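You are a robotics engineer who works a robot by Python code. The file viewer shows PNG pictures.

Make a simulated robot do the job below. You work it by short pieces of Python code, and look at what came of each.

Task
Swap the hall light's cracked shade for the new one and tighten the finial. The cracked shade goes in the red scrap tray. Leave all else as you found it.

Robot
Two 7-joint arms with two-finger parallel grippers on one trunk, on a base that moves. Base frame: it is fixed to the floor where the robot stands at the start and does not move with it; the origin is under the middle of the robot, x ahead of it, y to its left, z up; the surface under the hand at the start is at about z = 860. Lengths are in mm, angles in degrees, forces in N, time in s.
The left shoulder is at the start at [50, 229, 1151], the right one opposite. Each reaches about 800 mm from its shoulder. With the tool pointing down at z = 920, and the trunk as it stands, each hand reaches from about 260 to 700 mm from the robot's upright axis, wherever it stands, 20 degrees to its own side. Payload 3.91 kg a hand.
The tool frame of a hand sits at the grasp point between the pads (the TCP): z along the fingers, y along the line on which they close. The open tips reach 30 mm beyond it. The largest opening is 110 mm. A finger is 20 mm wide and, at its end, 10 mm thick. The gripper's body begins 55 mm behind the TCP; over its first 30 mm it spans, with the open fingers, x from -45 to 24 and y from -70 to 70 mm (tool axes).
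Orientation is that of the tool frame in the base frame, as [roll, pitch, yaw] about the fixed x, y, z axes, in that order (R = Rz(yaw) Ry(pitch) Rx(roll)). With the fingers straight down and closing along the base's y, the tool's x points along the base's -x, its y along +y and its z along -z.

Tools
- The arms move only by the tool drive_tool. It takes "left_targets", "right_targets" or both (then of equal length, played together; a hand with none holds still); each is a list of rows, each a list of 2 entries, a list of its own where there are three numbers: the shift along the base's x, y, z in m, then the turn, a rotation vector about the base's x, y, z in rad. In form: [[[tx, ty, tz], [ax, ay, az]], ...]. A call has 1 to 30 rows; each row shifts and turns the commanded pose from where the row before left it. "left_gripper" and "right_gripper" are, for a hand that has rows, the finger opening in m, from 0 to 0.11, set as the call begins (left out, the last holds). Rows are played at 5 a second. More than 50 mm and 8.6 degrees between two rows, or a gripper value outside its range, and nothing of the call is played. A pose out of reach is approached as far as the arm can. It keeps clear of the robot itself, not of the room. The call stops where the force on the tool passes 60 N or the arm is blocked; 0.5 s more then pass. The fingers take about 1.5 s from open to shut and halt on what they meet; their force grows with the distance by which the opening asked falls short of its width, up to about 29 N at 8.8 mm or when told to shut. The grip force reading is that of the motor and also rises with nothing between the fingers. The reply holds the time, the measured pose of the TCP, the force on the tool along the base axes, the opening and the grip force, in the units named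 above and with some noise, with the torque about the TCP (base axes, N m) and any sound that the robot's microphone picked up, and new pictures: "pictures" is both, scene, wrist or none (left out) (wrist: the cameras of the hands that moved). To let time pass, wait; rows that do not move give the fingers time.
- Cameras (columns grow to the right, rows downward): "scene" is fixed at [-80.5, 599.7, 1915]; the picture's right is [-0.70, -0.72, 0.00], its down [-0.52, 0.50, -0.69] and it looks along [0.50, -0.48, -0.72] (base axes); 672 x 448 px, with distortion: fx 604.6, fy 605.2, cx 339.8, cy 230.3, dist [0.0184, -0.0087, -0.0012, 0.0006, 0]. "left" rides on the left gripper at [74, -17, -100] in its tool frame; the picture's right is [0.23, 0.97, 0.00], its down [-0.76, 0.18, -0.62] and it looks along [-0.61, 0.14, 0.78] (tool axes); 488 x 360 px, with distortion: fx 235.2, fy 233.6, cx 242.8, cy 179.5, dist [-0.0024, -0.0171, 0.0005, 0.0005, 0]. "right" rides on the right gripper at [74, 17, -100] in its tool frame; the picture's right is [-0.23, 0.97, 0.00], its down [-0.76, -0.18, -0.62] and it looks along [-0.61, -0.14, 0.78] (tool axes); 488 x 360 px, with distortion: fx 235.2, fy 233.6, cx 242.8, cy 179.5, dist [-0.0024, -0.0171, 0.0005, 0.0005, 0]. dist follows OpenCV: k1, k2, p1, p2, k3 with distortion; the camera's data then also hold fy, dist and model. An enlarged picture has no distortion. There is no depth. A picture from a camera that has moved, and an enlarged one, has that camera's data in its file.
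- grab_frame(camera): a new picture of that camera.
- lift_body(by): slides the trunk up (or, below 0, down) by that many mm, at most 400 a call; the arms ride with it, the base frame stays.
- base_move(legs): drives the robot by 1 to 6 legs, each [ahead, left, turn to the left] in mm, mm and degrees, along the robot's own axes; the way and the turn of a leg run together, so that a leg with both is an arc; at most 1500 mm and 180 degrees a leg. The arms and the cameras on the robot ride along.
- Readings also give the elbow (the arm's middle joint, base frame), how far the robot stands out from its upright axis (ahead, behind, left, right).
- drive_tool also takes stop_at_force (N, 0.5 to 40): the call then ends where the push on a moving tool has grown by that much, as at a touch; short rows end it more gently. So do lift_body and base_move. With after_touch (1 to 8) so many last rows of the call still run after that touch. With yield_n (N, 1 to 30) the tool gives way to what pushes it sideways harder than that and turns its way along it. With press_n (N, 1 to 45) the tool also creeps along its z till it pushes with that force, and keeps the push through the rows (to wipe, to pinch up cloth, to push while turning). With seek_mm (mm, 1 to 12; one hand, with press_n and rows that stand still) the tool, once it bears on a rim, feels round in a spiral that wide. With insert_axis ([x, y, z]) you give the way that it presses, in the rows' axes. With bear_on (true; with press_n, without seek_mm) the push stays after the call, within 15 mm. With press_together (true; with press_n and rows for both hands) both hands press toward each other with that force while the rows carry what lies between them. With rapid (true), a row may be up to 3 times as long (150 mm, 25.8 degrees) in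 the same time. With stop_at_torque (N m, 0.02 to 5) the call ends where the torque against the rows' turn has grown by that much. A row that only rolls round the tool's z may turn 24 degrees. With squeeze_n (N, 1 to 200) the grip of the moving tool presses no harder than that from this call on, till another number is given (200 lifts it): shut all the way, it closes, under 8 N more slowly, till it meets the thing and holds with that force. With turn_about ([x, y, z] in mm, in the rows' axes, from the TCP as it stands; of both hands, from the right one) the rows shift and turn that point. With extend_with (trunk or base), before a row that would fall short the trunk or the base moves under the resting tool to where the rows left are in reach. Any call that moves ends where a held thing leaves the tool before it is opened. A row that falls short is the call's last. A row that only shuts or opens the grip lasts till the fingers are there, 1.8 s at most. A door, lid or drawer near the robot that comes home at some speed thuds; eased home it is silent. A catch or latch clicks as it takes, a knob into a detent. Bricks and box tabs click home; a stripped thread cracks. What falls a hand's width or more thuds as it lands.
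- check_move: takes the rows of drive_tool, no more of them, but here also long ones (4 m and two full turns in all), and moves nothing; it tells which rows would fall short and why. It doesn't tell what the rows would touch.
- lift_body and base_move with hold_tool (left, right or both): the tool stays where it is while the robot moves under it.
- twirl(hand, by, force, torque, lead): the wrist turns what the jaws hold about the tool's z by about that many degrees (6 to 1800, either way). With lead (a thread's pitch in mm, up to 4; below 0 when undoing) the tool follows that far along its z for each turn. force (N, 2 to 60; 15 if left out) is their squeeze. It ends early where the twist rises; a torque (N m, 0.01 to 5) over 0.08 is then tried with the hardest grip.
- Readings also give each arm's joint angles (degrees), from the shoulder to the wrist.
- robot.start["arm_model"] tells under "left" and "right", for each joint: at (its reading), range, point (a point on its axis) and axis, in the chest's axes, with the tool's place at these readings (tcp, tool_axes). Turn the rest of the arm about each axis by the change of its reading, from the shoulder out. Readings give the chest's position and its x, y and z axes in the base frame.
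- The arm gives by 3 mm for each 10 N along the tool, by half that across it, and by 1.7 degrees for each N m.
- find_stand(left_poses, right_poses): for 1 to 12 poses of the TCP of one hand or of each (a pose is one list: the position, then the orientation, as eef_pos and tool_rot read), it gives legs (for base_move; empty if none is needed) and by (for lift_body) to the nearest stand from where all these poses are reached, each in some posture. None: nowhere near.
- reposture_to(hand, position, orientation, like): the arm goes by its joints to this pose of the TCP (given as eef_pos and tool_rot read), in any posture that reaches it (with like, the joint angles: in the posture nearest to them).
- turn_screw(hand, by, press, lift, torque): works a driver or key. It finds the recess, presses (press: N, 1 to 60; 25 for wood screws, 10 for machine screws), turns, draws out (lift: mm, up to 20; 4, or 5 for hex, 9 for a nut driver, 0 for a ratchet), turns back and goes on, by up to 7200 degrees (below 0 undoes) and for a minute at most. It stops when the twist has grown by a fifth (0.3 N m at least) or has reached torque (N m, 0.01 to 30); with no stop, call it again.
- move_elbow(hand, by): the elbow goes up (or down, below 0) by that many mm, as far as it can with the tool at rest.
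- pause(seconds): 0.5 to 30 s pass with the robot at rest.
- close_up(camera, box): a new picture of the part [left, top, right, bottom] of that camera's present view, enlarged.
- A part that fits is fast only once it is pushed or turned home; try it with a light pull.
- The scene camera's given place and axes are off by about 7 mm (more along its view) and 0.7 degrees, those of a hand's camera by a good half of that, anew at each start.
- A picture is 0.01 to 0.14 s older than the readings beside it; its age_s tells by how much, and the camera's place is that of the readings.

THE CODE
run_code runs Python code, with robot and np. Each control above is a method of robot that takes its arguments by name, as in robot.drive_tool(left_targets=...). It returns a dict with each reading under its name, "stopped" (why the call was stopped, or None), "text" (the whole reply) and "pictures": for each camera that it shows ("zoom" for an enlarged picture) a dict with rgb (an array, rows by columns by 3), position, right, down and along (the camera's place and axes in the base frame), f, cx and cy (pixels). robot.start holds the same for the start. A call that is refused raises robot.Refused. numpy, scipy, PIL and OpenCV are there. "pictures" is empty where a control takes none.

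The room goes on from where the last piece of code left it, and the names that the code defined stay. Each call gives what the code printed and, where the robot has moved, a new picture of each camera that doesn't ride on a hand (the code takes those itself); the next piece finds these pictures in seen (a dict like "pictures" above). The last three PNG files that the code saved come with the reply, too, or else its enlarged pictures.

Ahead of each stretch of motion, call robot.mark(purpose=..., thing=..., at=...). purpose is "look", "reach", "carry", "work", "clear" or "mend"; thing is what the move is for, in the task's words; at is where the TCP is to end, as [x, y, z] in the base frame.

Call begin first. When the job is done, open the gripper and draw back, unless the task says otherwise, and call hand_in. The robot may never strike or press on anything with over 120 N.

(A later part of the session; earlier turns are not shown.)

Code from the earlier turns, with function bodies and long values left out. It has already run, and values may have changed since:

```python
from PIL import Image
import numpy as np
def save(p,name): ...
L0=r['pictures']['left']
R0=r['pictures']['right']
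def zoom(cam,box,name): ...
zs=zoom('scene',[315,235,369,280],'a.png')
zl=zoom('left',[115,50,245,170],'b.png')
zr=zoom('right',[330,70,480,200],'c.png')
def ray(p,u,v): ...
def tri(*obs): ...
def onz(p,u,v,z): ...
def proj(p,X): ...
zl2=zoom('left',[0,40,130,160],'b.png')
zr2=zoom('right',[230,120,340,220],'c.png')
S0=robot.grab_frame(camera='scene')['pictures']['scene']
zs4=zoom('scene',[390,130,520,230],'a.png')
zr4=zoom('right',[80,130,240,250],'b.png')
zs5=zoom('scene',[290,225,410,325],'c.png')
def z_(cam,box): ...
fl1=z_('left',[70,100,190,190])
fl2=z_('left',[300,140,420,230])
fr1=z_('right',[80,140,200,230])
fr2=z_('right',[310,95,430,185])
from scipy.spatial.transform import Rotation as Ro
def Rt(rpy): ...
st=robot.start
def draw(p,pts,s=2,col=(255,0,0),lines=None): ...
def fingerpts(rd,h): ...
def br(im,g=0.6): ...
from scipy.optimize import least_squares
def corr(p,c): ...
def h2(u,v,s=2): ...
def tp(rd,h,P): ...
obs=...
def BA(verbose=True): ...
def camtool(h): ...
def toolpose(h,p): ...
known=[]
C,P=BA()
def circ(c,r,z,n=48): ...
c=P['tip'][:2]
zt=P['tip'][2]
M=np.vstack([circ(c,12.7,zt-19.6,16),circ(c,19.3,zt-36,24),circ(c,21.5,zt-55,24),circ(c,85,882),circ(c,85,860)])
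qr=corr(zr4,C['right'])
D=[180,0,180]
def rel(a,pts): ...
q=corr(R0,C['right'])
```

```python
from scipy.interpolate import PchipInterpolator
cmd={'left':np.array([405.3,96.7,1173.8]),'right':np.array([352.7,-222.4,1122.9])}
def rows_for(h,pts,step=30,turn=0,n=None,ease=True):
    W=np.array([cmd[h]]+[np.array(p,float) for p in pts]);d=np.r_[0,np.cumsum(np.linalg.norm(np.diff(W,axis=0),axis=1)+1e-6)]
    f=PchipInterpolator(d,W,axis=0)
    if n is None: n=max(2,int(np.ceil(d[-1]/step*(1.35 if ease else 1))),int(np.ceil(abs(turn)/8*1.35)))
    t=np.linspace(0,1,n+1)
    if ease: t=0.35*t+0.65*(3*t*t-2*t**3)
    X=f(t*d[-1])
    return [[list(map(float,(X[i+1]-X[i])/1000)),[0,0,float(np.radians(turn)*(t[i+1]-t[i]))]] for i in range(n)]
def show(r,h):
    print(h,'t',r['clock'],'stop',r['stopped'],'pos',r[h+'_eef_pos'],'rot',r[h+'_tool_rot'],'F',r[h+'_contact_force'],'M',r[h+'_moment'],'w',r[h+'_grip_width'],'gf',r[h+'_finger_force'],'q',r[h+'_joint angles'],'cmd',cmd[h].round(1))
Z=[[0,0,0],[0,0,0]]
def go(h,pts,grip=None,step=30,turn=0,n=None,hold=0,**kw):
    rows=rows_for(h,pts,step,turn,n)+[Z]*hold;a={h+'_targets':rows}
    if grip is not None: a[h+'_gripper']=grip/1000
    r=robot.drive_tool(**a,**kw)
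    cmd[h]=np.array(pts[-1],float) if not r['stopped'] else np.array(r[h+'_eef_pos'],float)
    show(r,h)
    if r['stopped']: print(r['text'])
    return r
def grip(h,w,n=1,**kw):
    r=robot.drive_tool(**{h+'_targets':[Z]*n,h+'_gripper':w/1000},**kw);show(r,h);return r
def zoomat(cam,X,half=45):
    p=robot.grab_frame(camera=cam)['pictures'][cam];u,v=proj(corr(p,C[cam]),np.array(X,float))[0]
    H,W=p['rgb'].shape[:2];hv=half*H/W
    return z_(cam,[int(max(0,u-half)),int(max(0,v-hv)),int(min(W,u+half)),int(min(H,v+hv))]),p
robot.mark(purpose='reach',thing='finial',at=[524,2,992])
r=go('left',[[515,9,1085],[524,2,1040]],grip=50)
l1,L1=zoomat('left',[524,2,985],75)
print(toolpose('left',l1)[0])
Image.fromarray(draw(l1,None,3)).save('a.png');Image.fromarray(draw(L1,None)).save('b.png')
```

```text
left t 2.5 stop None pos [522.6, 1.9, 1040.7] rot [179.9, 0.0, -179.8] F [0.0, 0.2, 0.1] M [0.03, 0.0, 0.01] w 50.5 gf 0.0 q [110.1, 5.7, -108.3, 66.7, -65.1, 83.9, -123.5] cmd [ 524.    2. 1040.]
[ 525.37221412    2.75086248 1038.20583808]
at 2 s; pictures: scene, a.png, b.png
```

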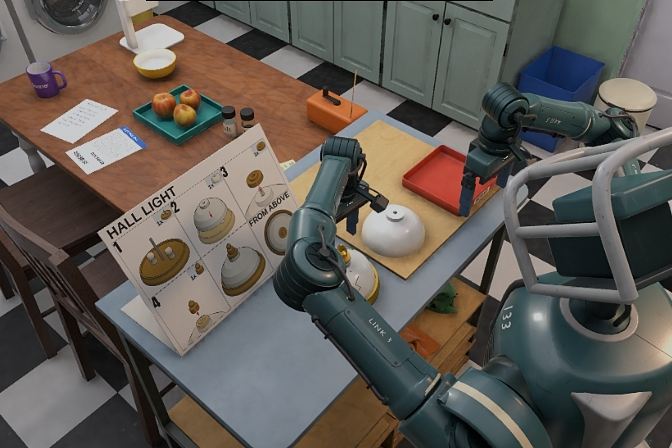

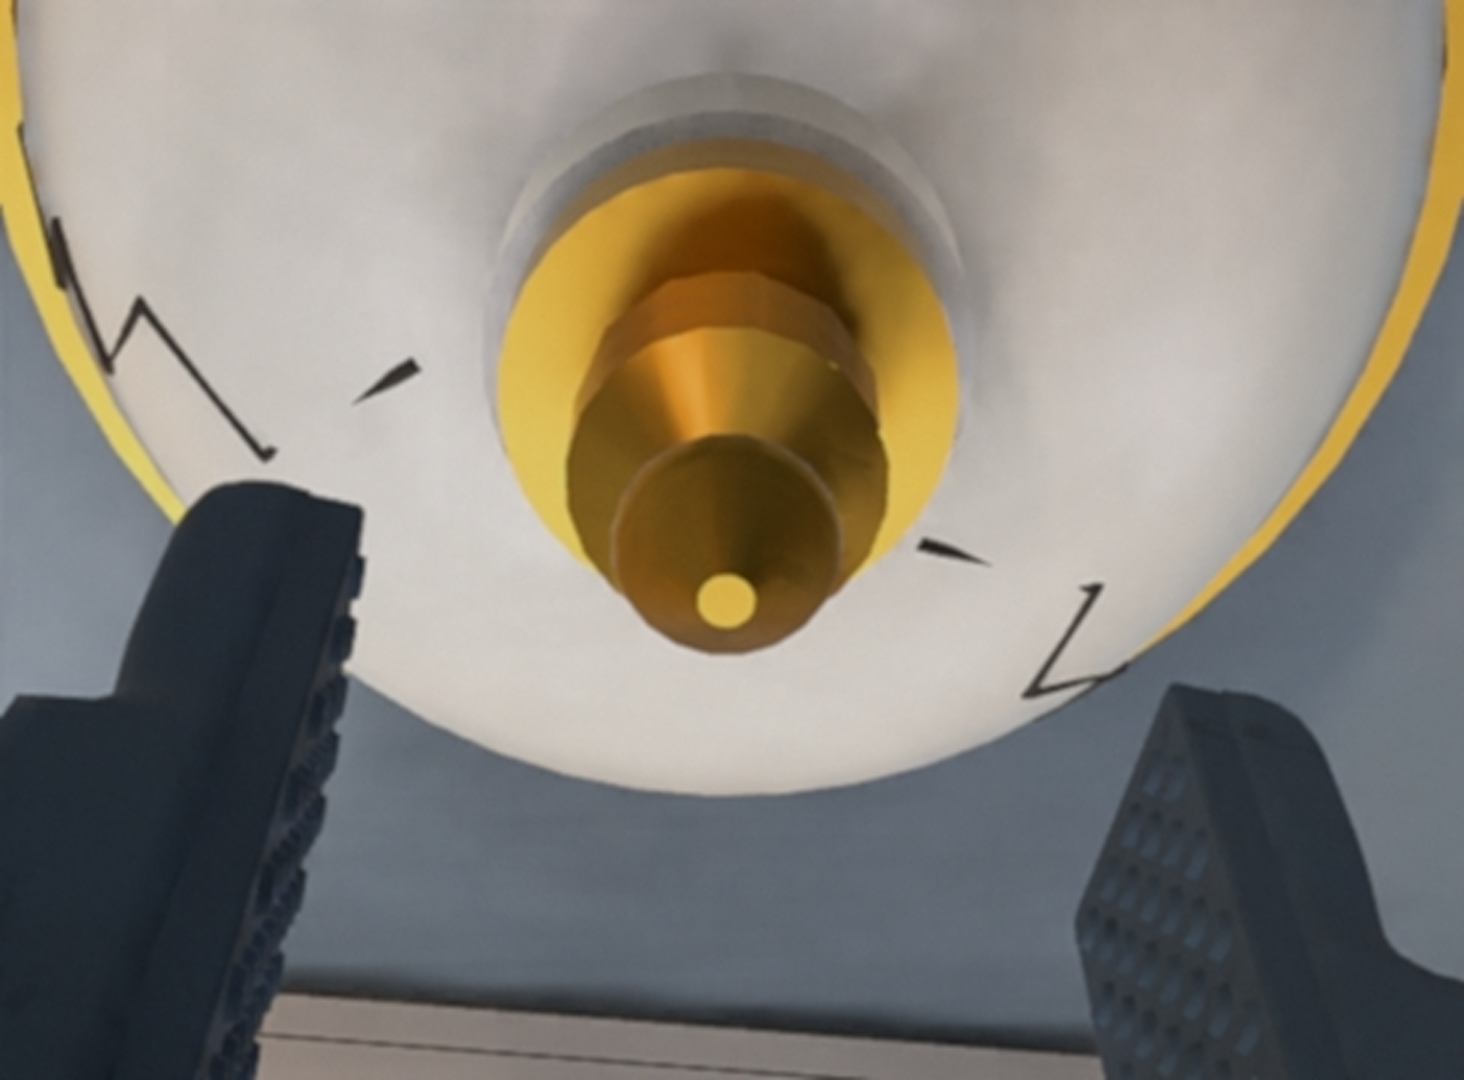

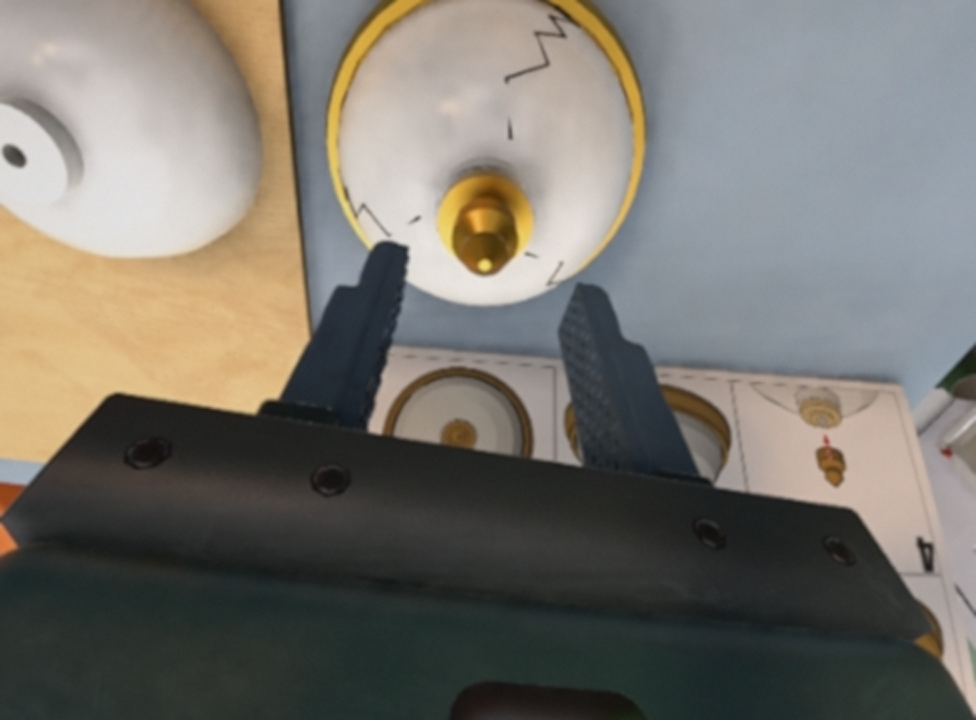

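```python
for i in range(3):
    rr=robot.grab_frame(camera='left');p=rr['pictures']['left'];t,R=toolpose('left',p);print(t.round(1),Ro.from_matrix(R).as_euler('xyz',degrees=True).round(2),p['age_s'],rr.keys())
p=robot.grab_frame(camera='right')['pictures']['right'];print(toolpose('right',p)[0])
print(toolpose('left',L1)[0])
l1,L1=zoomat('left',[524,2,965],90)
s1,S1=zoomat('scene',[548,-194,925],40)
l1b=z_('left',[0,40,100,115])
Image.fromarray(draw(l1,None,3)).save('a.png');Image.fromarray(draw(l1b,None)).save('b.png');save(s1,'c.png')
```

```text
[ 525.4    2.8 1038.2] [-179.92   -0.05 -179.85] 0.125 dict_keys(['stopped', 'text', 'taken', 'pictures'])
[ 525.4    2.8 1038.2] [-179.92   -0.05 -179.85] 0.125 dict_keys(['stopped', 'text', 'taken', 'pictures'])
[ 525.4    2.8 1038.2] [-179.92   -0.05 -179.85] 0.125 dict_keys(['stopped', 'text', 'taken', 'pictures'])
[ 352.69866008 -222.41655304 1122.89138772]
[ 525.37221412    2.75086248 1038.20583808]
at 2 s; pictures: a.png, b.png, c.png
```

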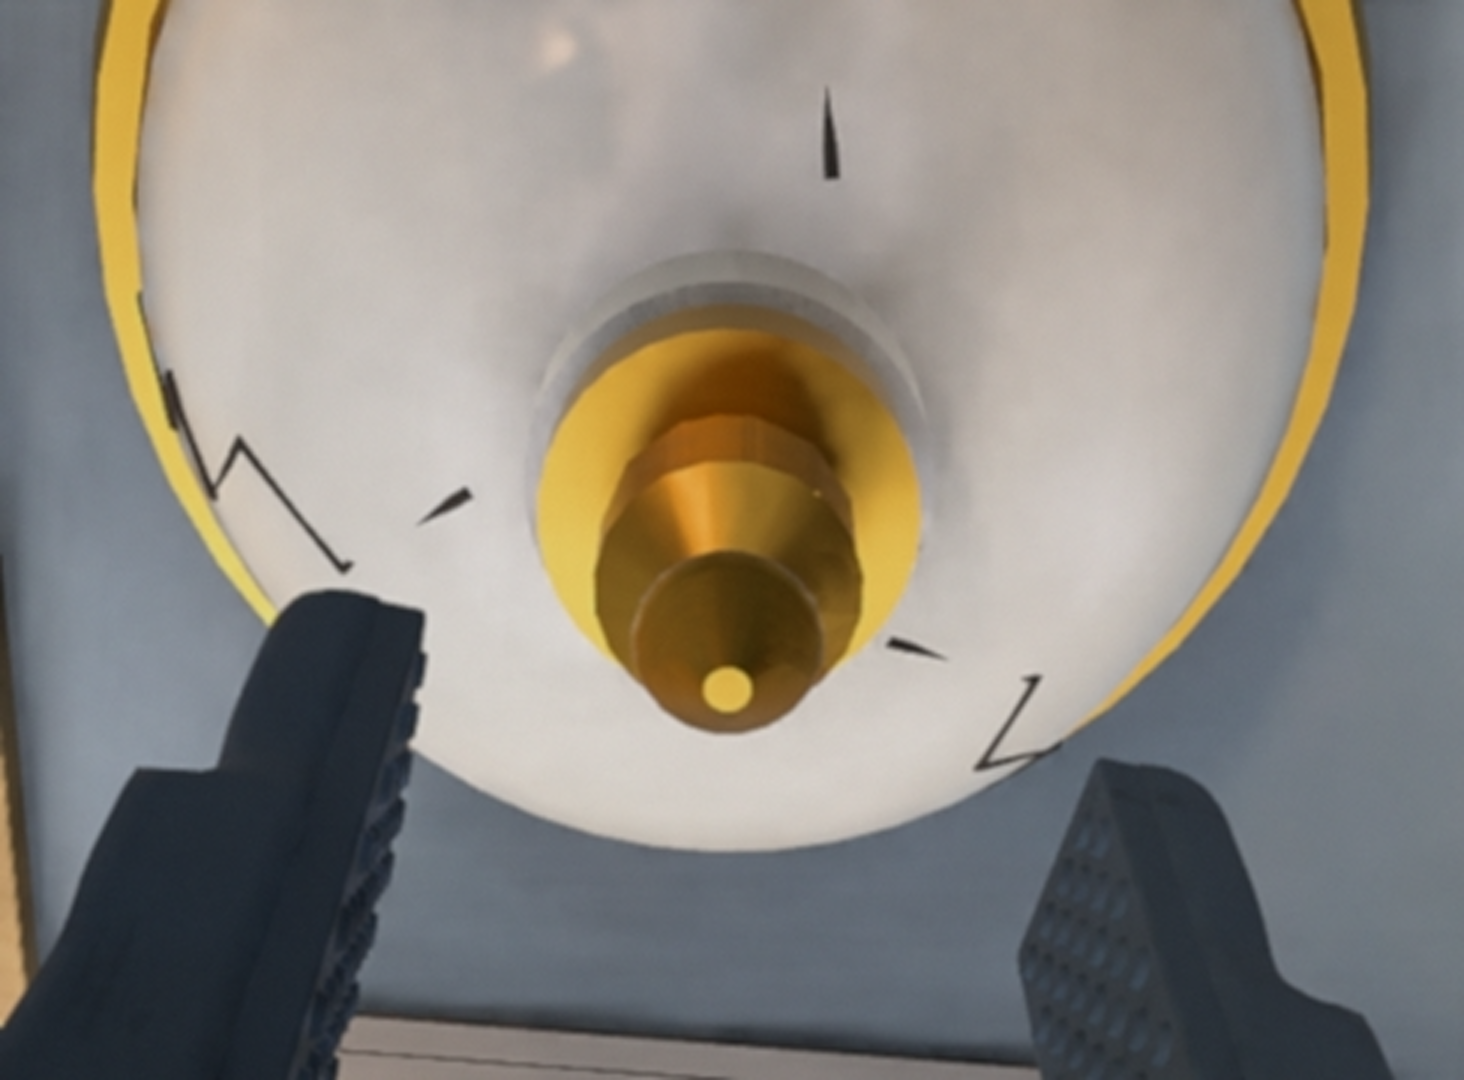

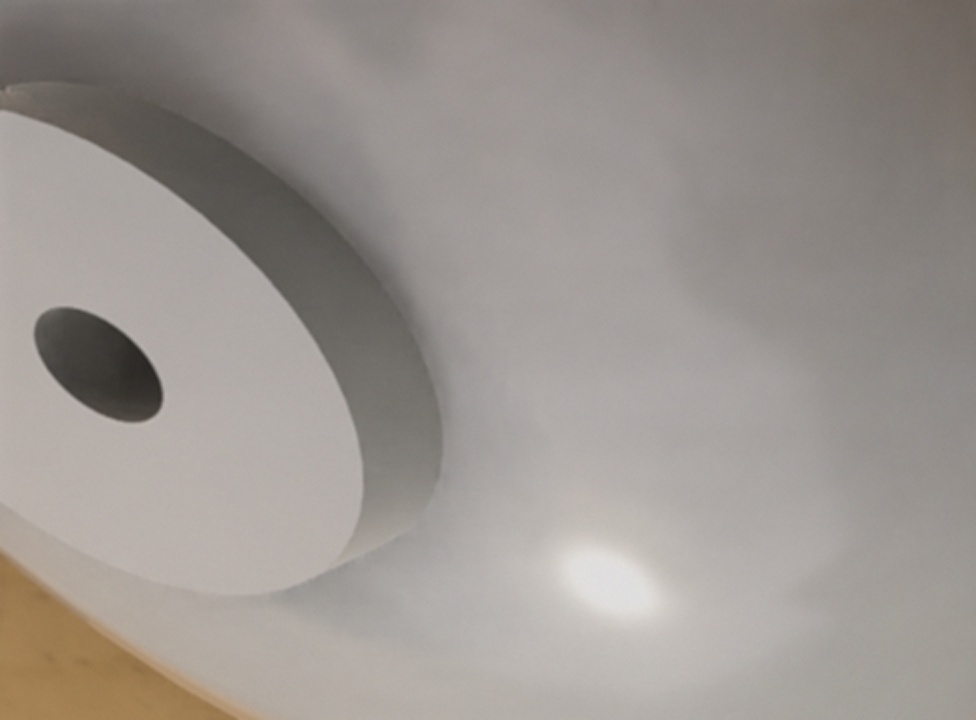

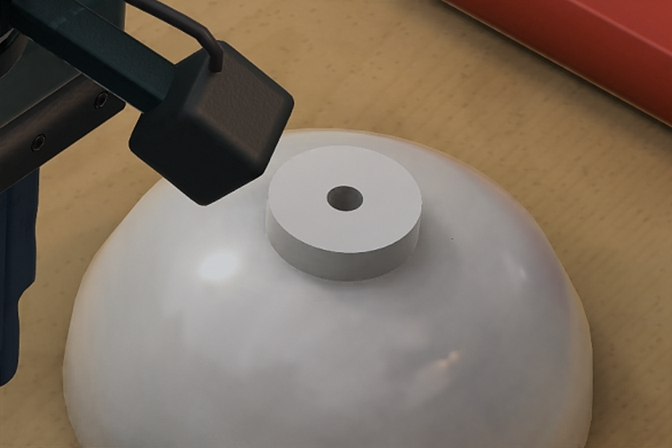

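```python
def setpose(h,p,t):
    t0,R=toolpose(h,p);p['position']=np.array(p['position'],float)+np.array(t,float)-t0;return p
for p in (L0,zl,zl2,fl1,fl2): setpose('left',p,[405.6,96.5,1173.4])
for p in (R0,zr,zr2,zr4,fr1,fr2): setpose('right',p,[353.2,-221.7,1122.6])
for p in (l1,L1,l1b): setpose('left',p,[524.2,2.0,1039.6])
known=[]
def addk(h,p,uv,Pp):
    t,R=toolpose(h,p);known.append((h,p,uv,t+R@np.array(Pp,float)))
a=9.55
for h,p,uv,Pp in [('left',fl1,(674,101),(a,-55,30)),('left',fl1,(676,332),(-a,-55,30)),('left',fl2,(269,86),(a,55,30)),('left',fl2,(165,271),(-a,55,30)),
  ('right',fr1,(609,64),(a,-55,30)),('right',fr1,(710,254),(-a,-55,30)),('right',fr2,(214,120),(a,55,30)),('right',fr2,(210,352),(-a,55,30))]: addk(h,p,h2(*uv),Pp)
addk('left',l1,h2(426,610,3),(a,-25.2,30));addk('left',l1,h2(1098,757,3),(a,25.2,30));addk('left',l1,h2(1017,960,3),(-a,25.2,30))
obs['tip'].append(('left',l1,h2(728,690,3)))
obs['dash'].append(('left',l1,h2(832,178,3)))
obs['crk'].append(('left',L1,h2(507,83)))
obs['dash2']=[('left',l1,h2(889,641,3)),('left',fl1,h2(893,350))]
obs['hole']+=[('left',l1b,h2(99,364.5)),('scene',s1,(345,198))]
obs['crk2']=[('left',l1,h2(977,769,3)),('left',zl,h2(565,610))]
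C,P=BA()
c=P['tip'][:2];zt=P['tip'][2]
M=np.vstack([circ(c,12.4,zt-19.6,24),circ(c,12.4,zt-31,24),circ(c,19,zt-36,36),circ(c,19,zt-43,36),circ(c,21,zt-54,36)])
Image.fromarray(draw(corr(l1,C['left']),M,3)).save('a.png')
```

```text
left [-0.44 -0.16  3.72  0.2  -0.09 -0.17]
right [-0.35  1.34  4.16  0.19 -0.12  0.02]
scene [ 5.5  -2.41  4.61  0.01  0.05  0.06]
tip [524.    0.8 992.8] [0.7 0.3 1.2]
crk [477.8  -2.  930.6] [0.4 0.3 1.1]
dash [495.5   4.2 936.5] [0.4 0.3 1.1]
hole [ 546.2 -193.6  938.2] [0.5 0.6 1. ]
bc [ 434.1 -112.5  865.1] [0.5 0.5 1.4]
dash2 [541.7  23.6 936.5] [0.9 0.4 1.7]
crk2 [562.4  42.4 922.3] [1.  0.5 1.8]
res [-0.2 -0.  -0.5 -0.1  0.3 -0.   0.7  0.4  0.1  0.2  0.3 -0.1 -0.3 -0.1  0.   0.1  1.6  0.7 -1.1 -0.3 -0.9 -0.9  0.   0.1 -0.1  0.   0.   0.1  0.9
 -0.3  0.6 -0.6 -0.1  0.2  0.1  0.5  0.  -0.5  0.5 -0.1 -0.1  0.1 -0.  -0.2  0.4 -0.5 -0.1  0.4 -0.2 -0.2 -0.6 -0.3 -1.2  1.   0.3 -0.8 -0.3  1.
  0.   0.2 -0.1 -0.2  0.   0.  -0.  -0. ]
at 2 s; pictures: a.png
```

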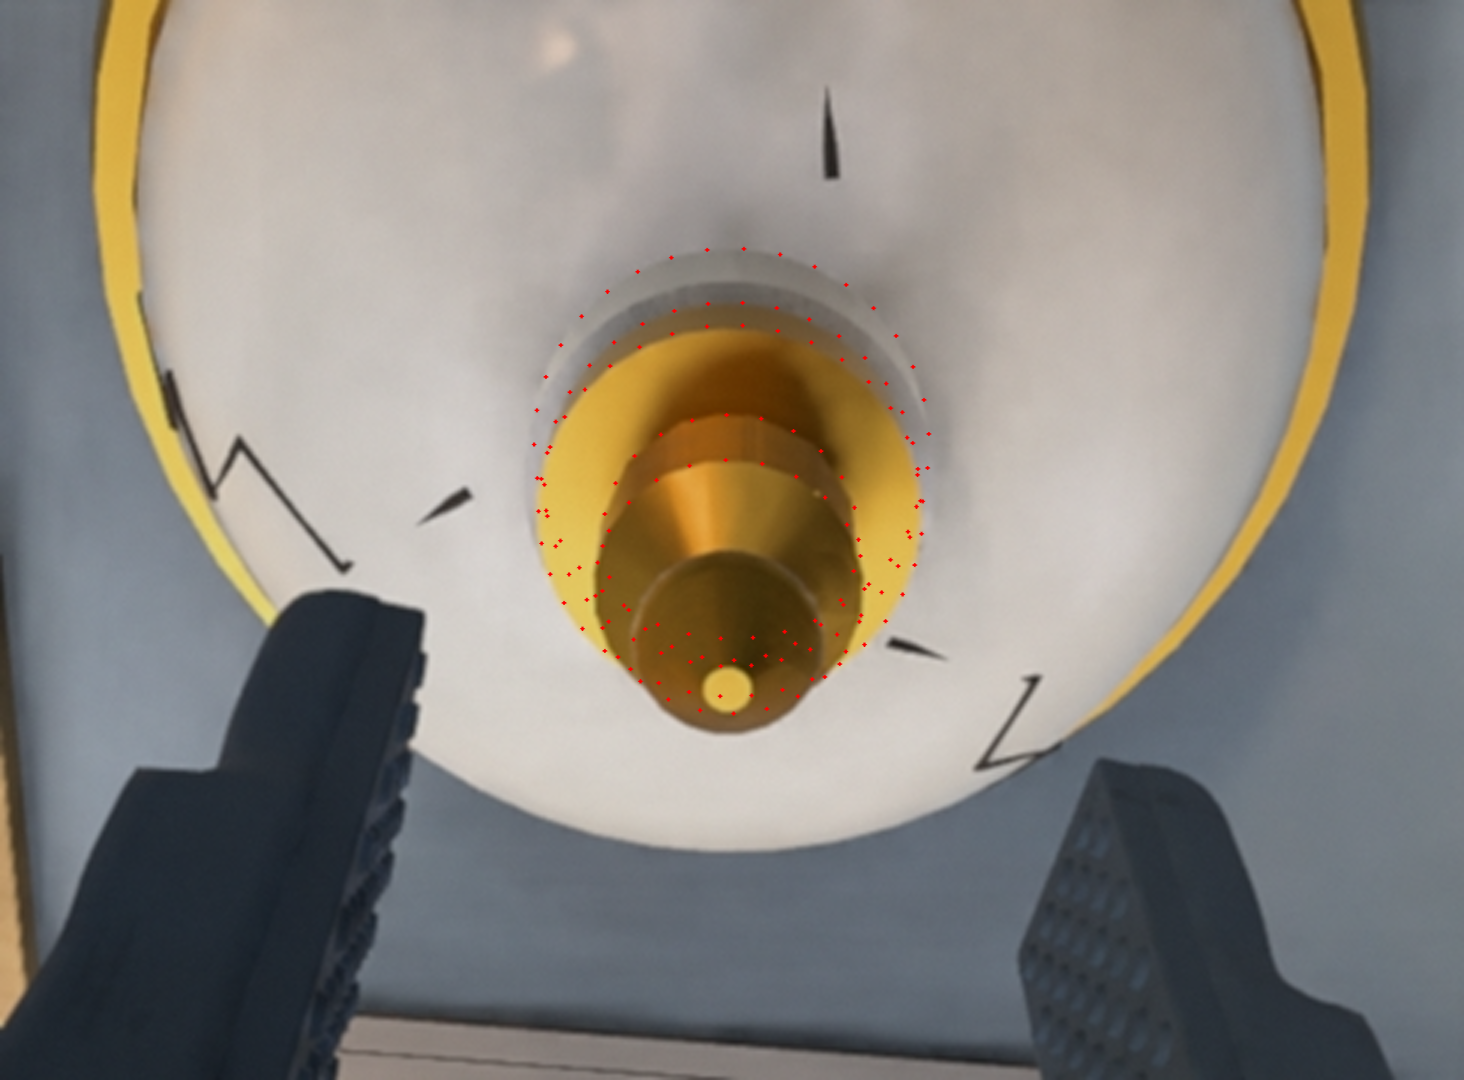

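```python
cmd['left']=np.array([524.2,2,1039.6])
robot.mark(purpose='reach',thing='finial',at=[524,0.8,990.3])
r=go('left',[[524,0.8,990.3]],grip=34,step=18)
l2,L2=zoomat('left',[524,1,970],90)
print(toolpose('left',l2)[0]);setpose('left',l2,cmd['left'])
r2,R2=zoomat('right',[524,1,960],45)
Image.fromarray(draw(corr(l2,C['left']),M,3)).save('a.png');Image.fromarray(draw(r2,None)).save('b.png')
```

```text
left t 3.8 stop None pos [522.4, 0.6, 990.7] rot [179.9, 0.0, -179.8] F [-0.6, -0.3, 0.4] M [0.02, 0.0, 0.0] w 33.4 gf 0.0 q [106.8, 5.4, -111.9, 68.6, -66.6, 78.3, -122.4] cmd [524.    0.8 990.3]
[523.61151     -1.0946708  988.91591428]
at 4 s; pictures: scene, a.png, b.png
```

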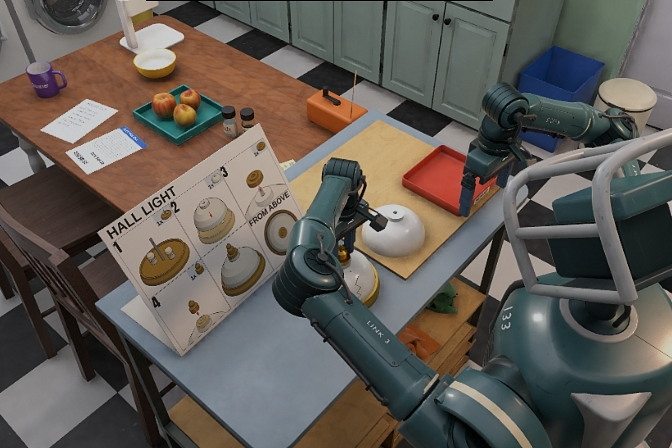

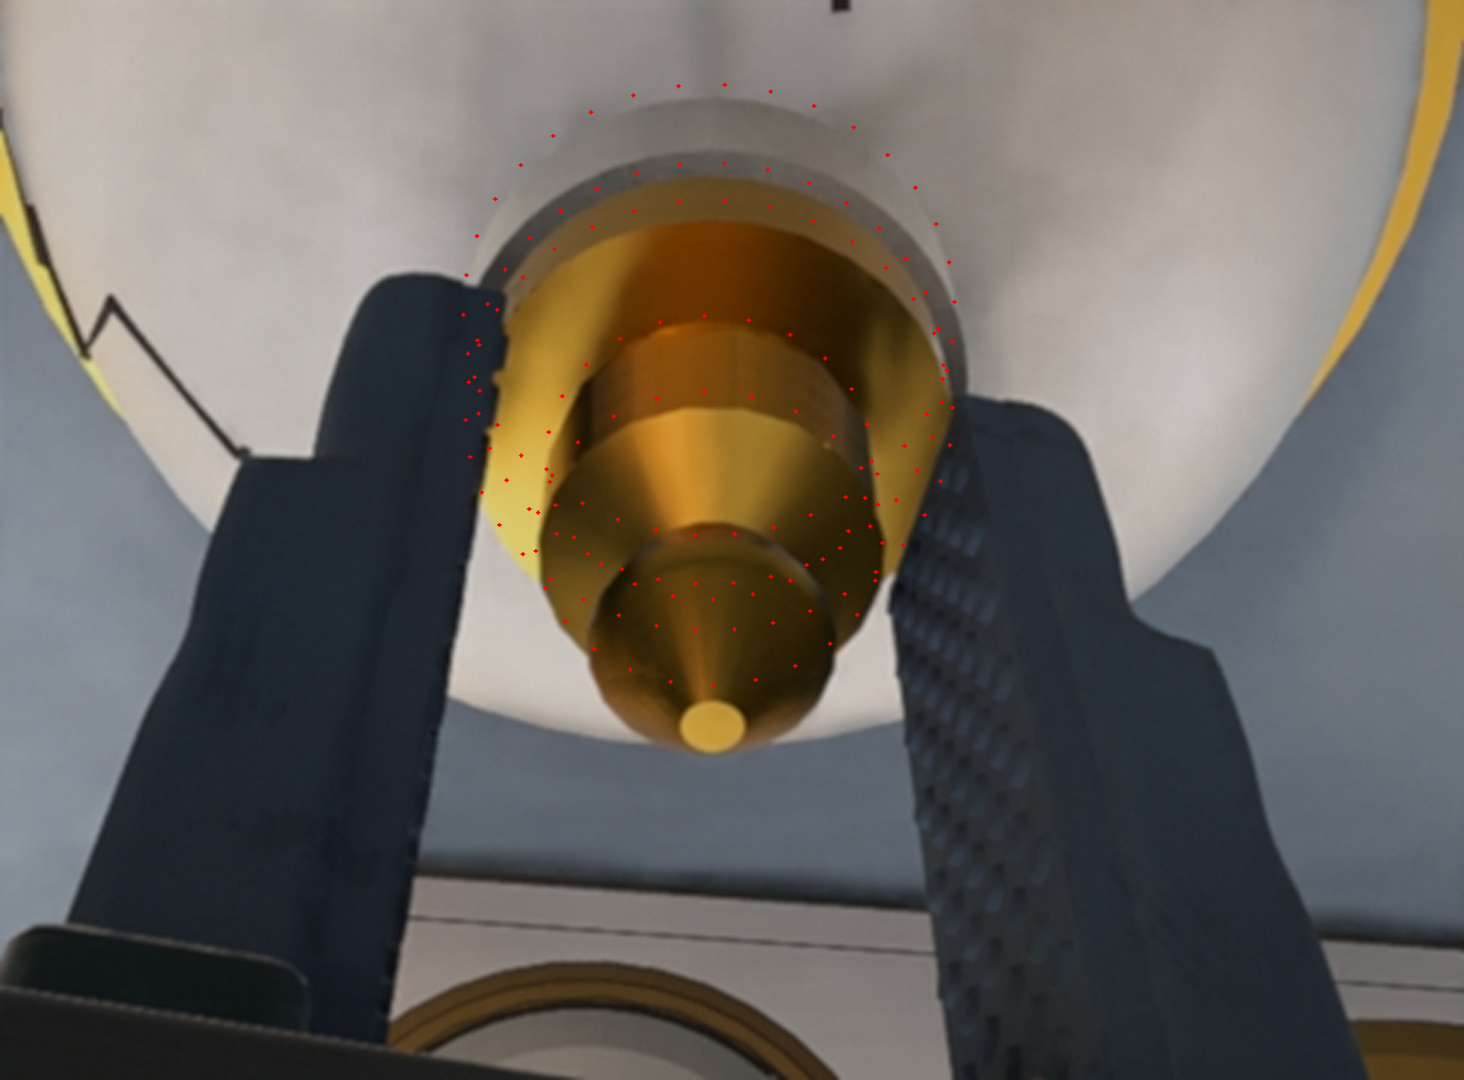

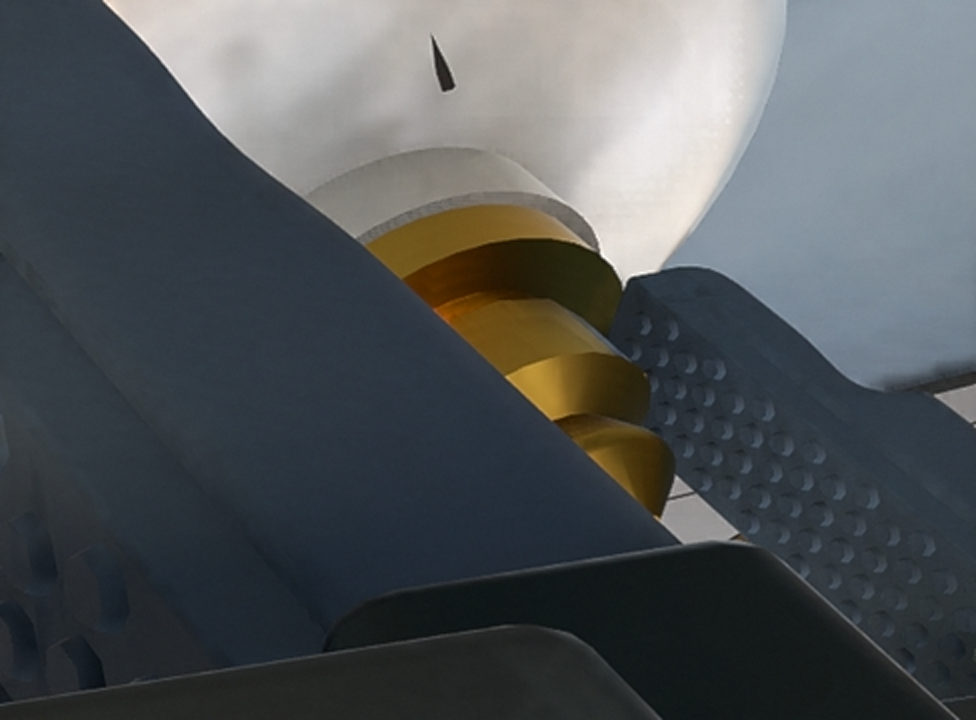

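```python
setpose('right',r2,[353.2,-221.7,1122.6]);setpose('left',L2,cmd['left'])
obs['tip'].append(('left',l2,h2(713,726,3)))
obs['dash'].append(('left',l2,h2(840,11,3)))
obs['crk3']=[('left',l1,h2(240,439,3)),('left',l2,h2(111,297,3))]
obs['crk4']=[('left',l1,h2(214,498,3)),('left',l2,h2(87,357,3))]
addk('left',l2,h2(504,291,3),(a,-16.9,30));addk('left',l2,h2(957,392,3),(a,16.9,30));addk('left',l2,h2(887,596,3),(-a,16.9,30))
t,R=toolpose('left',l2);known.append(('right',r2,h2(626,278),t+R@np.array([a,16.9,30])))
C,P=BA()
s2,_=zoomat('scene',[524,1,975],30);
Image.fromarray(br(draw(corr(s2,C['scene']),np.array([t+R@np.array([x,y,30]) for x in(-a,a) for y in(-16.9,16.9)])))).save('a.png')
```

```text
left [-0.27 -0.54  3.7   0.03 -0.14 -0.12]
right [-0.91  1.17  4.09  0.11  0.06  0.16]
scene [ 6.17 -2.85  8.25  0.02  0.03  0.21]
tip [523.7   0.9 994.1] [0.6 0.2 0.9]
crk [477.8  -1.7 932. ] [0.3 0.3 0.7]
dash [495.6   4.4 937.9] [0.3 0.3 0.7]
hole [ 546. -193.  939.] [0.5 0.5 0.8]
bc [ 434.5 -111.8  866.2] [0.5 0.4 1. ]
dash2 [541.8  23.6 937.3] [0.9 0.4 1.7]
crk2 [562.6  42.3 923.1] [1.  0.4 1.7]
crk3 [539.9 -52.2 926.3] [2.  0.8 4. ]
crk4 [550.6 -55.8 919.6] [2.1 0.9 4. ]
res [-0.5  0.1 -0.7 -0.   0.3 -0.3  0.7  0.1  0.1  0.5  0.3  0.2 -0.4 -0.4 -0.  -0.2  1.3  0.7 -1.2 -0.5 -1.  -1.2  1.7  1.  -0.1 -0.2 -0.8 -0.1  0.4
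  0.4  0.2  0.3 -0.3 -0.1  0.6  0.7 -0.3 -0.3  1.  -0.4  0.3 -0.5 -0.3  0.1  0.6  0.6 -0.2 -0.7  0.3  0.4 -0.3  0.3  0.6  0.8 -0.2 -1.6  0.8 -0.8
 -0.1 -0.2 -0.6  0.3 -0.6 -0.3 -1.3  1.   0.3 -0.8 -0.3  1.1  0.1  0.5 -0.1 -0.7  0.   0.4 -0.1 -0.4  0.7  0.3 -0.6 -0.3  0.9  0.4 -0.8 -0.4]
at 4 s; pictures: a.png
```

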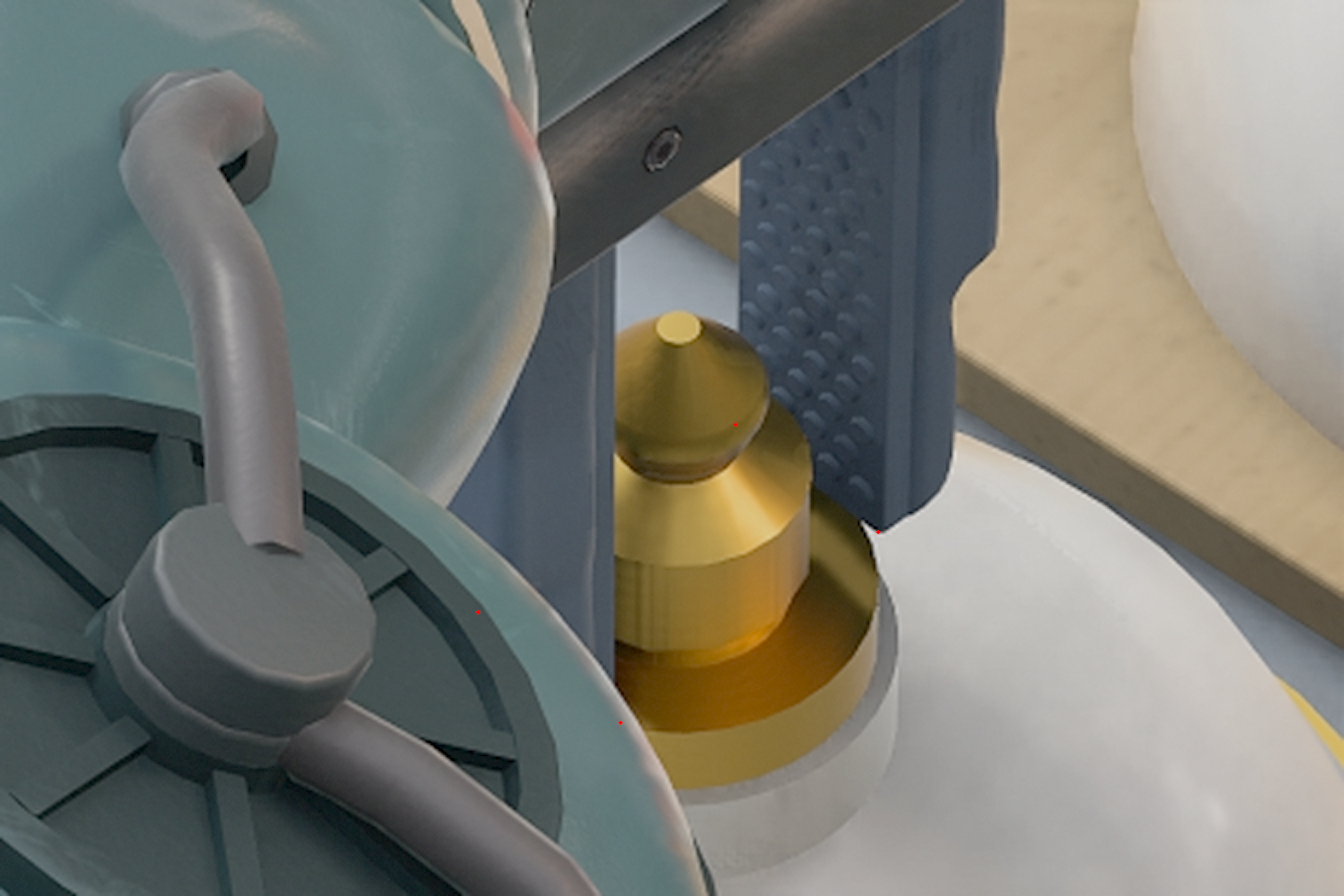

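```python
robot.mark(purpose='work',thing='finial',at=[524,0.8,990.3])
r=grip('left',0)
r=robot.drive_tool(left_targets=[[[0,0,0],[0,0,np.radians(5)]]]*4);show(r,'left');print(r['text'])
l3,L3=zoomat('left',[524,1,960],130)
s3=z_('scene',[290,225,410,325]);r3=z_('right',[330,70,480,200])
Image.fromarray(draw(l3,None,2)).save('a.png');Image.fromarray(np.hstack([zr['rgb'],r3['rgb']])).save('b.png')
```

```text
left t 4.3 stop None pos [522.3, 0.9, 990.6] rot [179.8, 0.0, -179.8] F [-1.0, -0.7, -1.2] M [0.0, 0.01, -0.02] w 23.8 gf 29.0 q [106.8, 5.4, -111.9, 68.6, -66.6, 78.3, -122.4] cmd [524.    0.8 990.3]
left t 5.6 stop None pos [522.4, 1.0, 990.8] rot [-179.9, 0.1, -160.1] F [1.2, -0.7, 0.6] M [0.14, 0.0, -0.09] w 23.7 gf 28.8 q [107.7, 5.2, -113.2, 68.8, -65.3, 77.3, -102.9] cmd [524.    0.8 990.3]
clock: 5.6
left_eef_pos: [522.4, 1.0, 990.8]
left_tool_rot: [-179.9, 0.1, -160.1]
left_contact_force: [1.2, -0.7, 0.6]
left_moment: [0.14, 0.0, -0.09]
left_grip_width: 23.7
left_finger_force: 28.8
left_joint angles: [107.7, 5.2, -113.2, 68.8, -65.3, 77.3, -102.9]
left_elbow: [347.8, 238.9, 1237.2]
right_eef_pos: [354.5, -221.0, 1122.7]
right_tool_rot: [-180.0, 0.1, -180.0]
right_contact_force: [0.6, -0.6, 0.7]
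right_moment: [-0.02, 0.01, -0.05]
right_grip_width: 109.9
right_finger_force: 0.1
right_joint angles: [95.6, 53.8, -63.0, 119.1, -70.4, 115.3, -109.4]
right_elbow: [246.6, -466.9, 1181.6]
left joints allow a turn about the tool's z of: [70.0, -290.0]
trunk travel left (down, up): [-371.0, 132.0]
robot x, y, heading: [-2.6, -0.5, 0.1]
stands out: [571.0, 295.0, 310.0, 537.0]
chest position: [0.4, -0.3, 1151.1]
chest axes: [[1.0, 0.0, 0.0], [0.0, 1.0, 0.0], [0.0, 0.0, 1.0]]
at 6 s; pictures: scene, a.png, b.png
```

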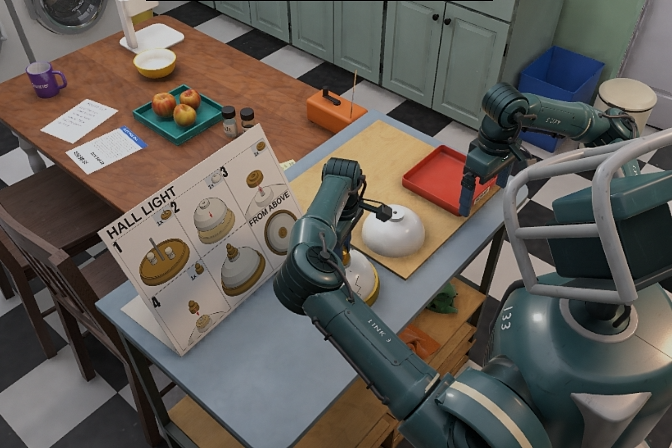

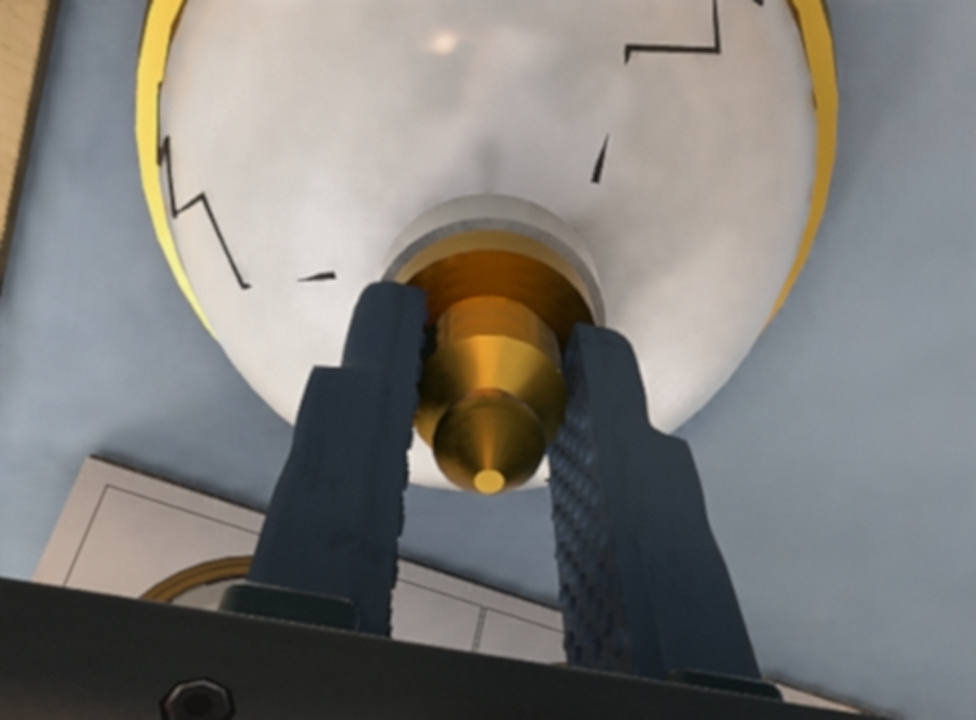

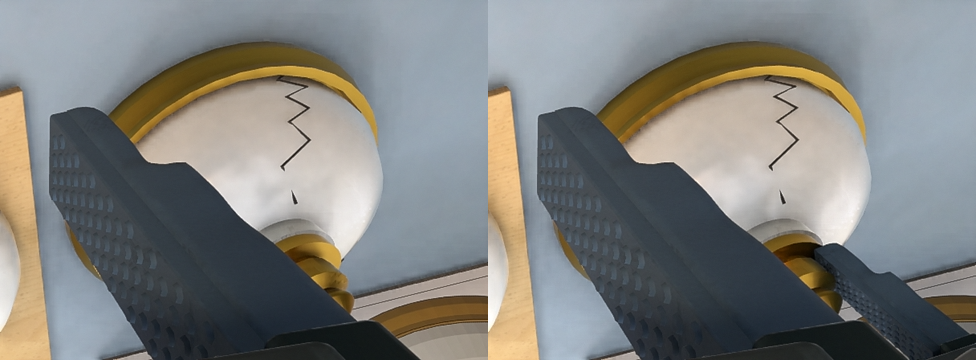

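```python
robot.mark(purpose='work',thing='finial',at=[524,0.8,997])
r=robot.twirl(hand='left',by=-1800,force=20,lead=-1.25);print(r['text'])
l4,L4=zoomat('left',[524,1,965],110)
r4,_=zoomat('right',[524,1,960],45)
Image.fromarray(draw(l4,None,2)).save('a.png');Image.fromarray(draw(r4,None,2)).save('b.png')
```

```text
clock: 49.4
left_eef_pos: [522.7, -0.1, 998.8]
left_tool_rot: [-179.6, 0.1, 110.6]
left_contact_force: [1.1, -0.4, -0.2]
left_moment: [-0.02, 0.01, -0.01]
left_grip_width: 23.1
left_finger_force: 17.4
left_joint angles: [105.5, 6.2, -108.0, 68.2, -69.1, 81.2, 168.4]
left_elbow: [351.8, 244.5, 1229.0]
right_eef_pos: [354.5, -221.0, 1122.6]
right_tool_rot: [-180.0, 0.1, -180.0]
right_contact_force: [-0.7, 0.1, -0.1]
right_moment: [-0.04, 0.03, 0.01]
right_grip_width: 109.9
right_finger_force: 0.0
right_joint angles: [95.5, 53.8, -63.1, 119.2, -70.4, 115.2, -109.4]
right_elbow: [246.6, -466.9, 1181.6]
trunk travel left (down, up): [-371.0, 132.0]
robot x, y, heading: [-2.6, -0.5, 0.1]
stands out: [585.0, 295.0, 313.0, 537.0]
chest position: [0.4, -0.3, 1151.2]
chest axes: [[1.0, 0.0, 0.0], [0.0, 1.0, 0.0], [0.0, 0.0, 1.0]]
fingers rolled: -1171.0
strokes: 8
stopped: it has come off its thread and is still held
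at 49 s; pictures: scene, a.png, b.png
```

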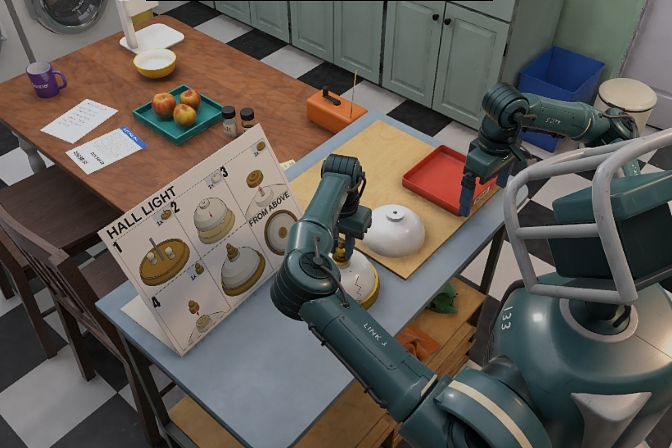

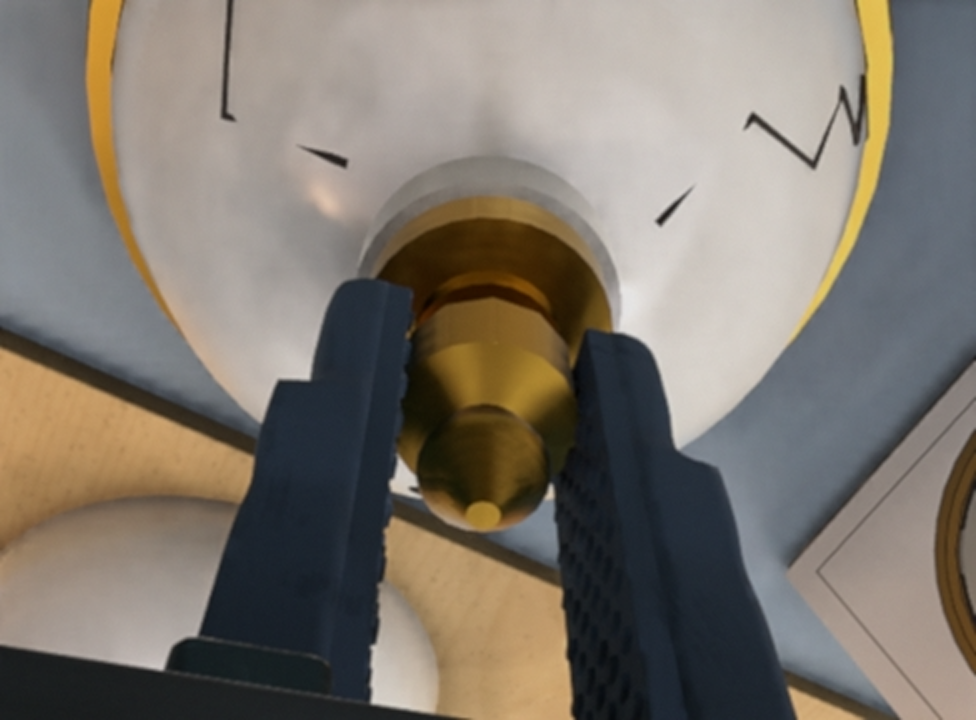

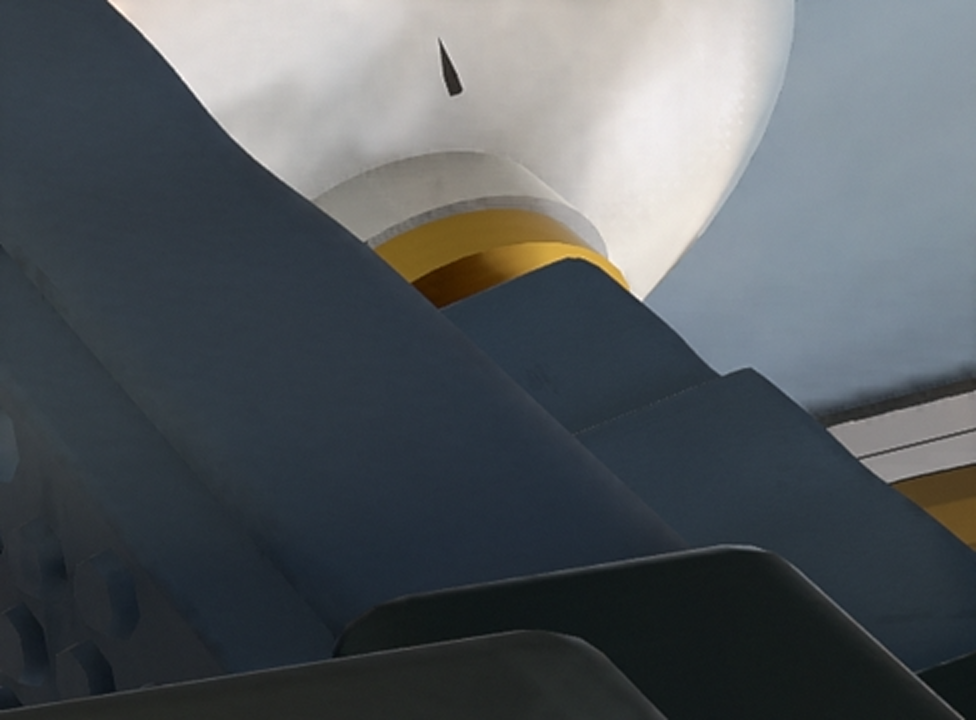

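```python
cmd['left']=np.array([524.3,-0.1,998.4]);Loff=cmd['left'].copy()
setpose('left',l4,Loff);setpose('left',L4,Loff)
print(robot.check_move(left_targets=rel(cmd['left'],[[524.3,0,1030],[545,225,1140]]))['text'])
robot.mark(purpose='carry',thing='finial',at=[545,225,1140])
r=go('left',[[524.3,-0.1,1012],[524.3,-0.1,1028],[527,30,1065],[545,225,1140]],step=32)
l5,L5=zoomat('left',[524,1,960],45)
s5,_=zoomat('scene',[524,1,960],28)
r5,_=zoomat('right',[524,1,960],45)
Image.fromarray(np.hstack([draw(l5,None,2),draw(L5,None,2)])).save('a.png');Image.fromarray(draw(s5,None,2)).save('b.png')
```

```text
every row is in reach
left t 52.5 stop None pos [544.5, 225.1, 1141.0] rot [-179.6, 0.1, 110.6] F [0.5, -0.3, 0.8] M [0.01, -0.01, -0.02] w 22.8 gf 28.6 q [118.2, 32.3, -105.1, 68.3, -67.9, 99.4, 145.2] cmd [ 545.  225. 1140.]
at 52 s; pictures: scene, a.png, b.png
```

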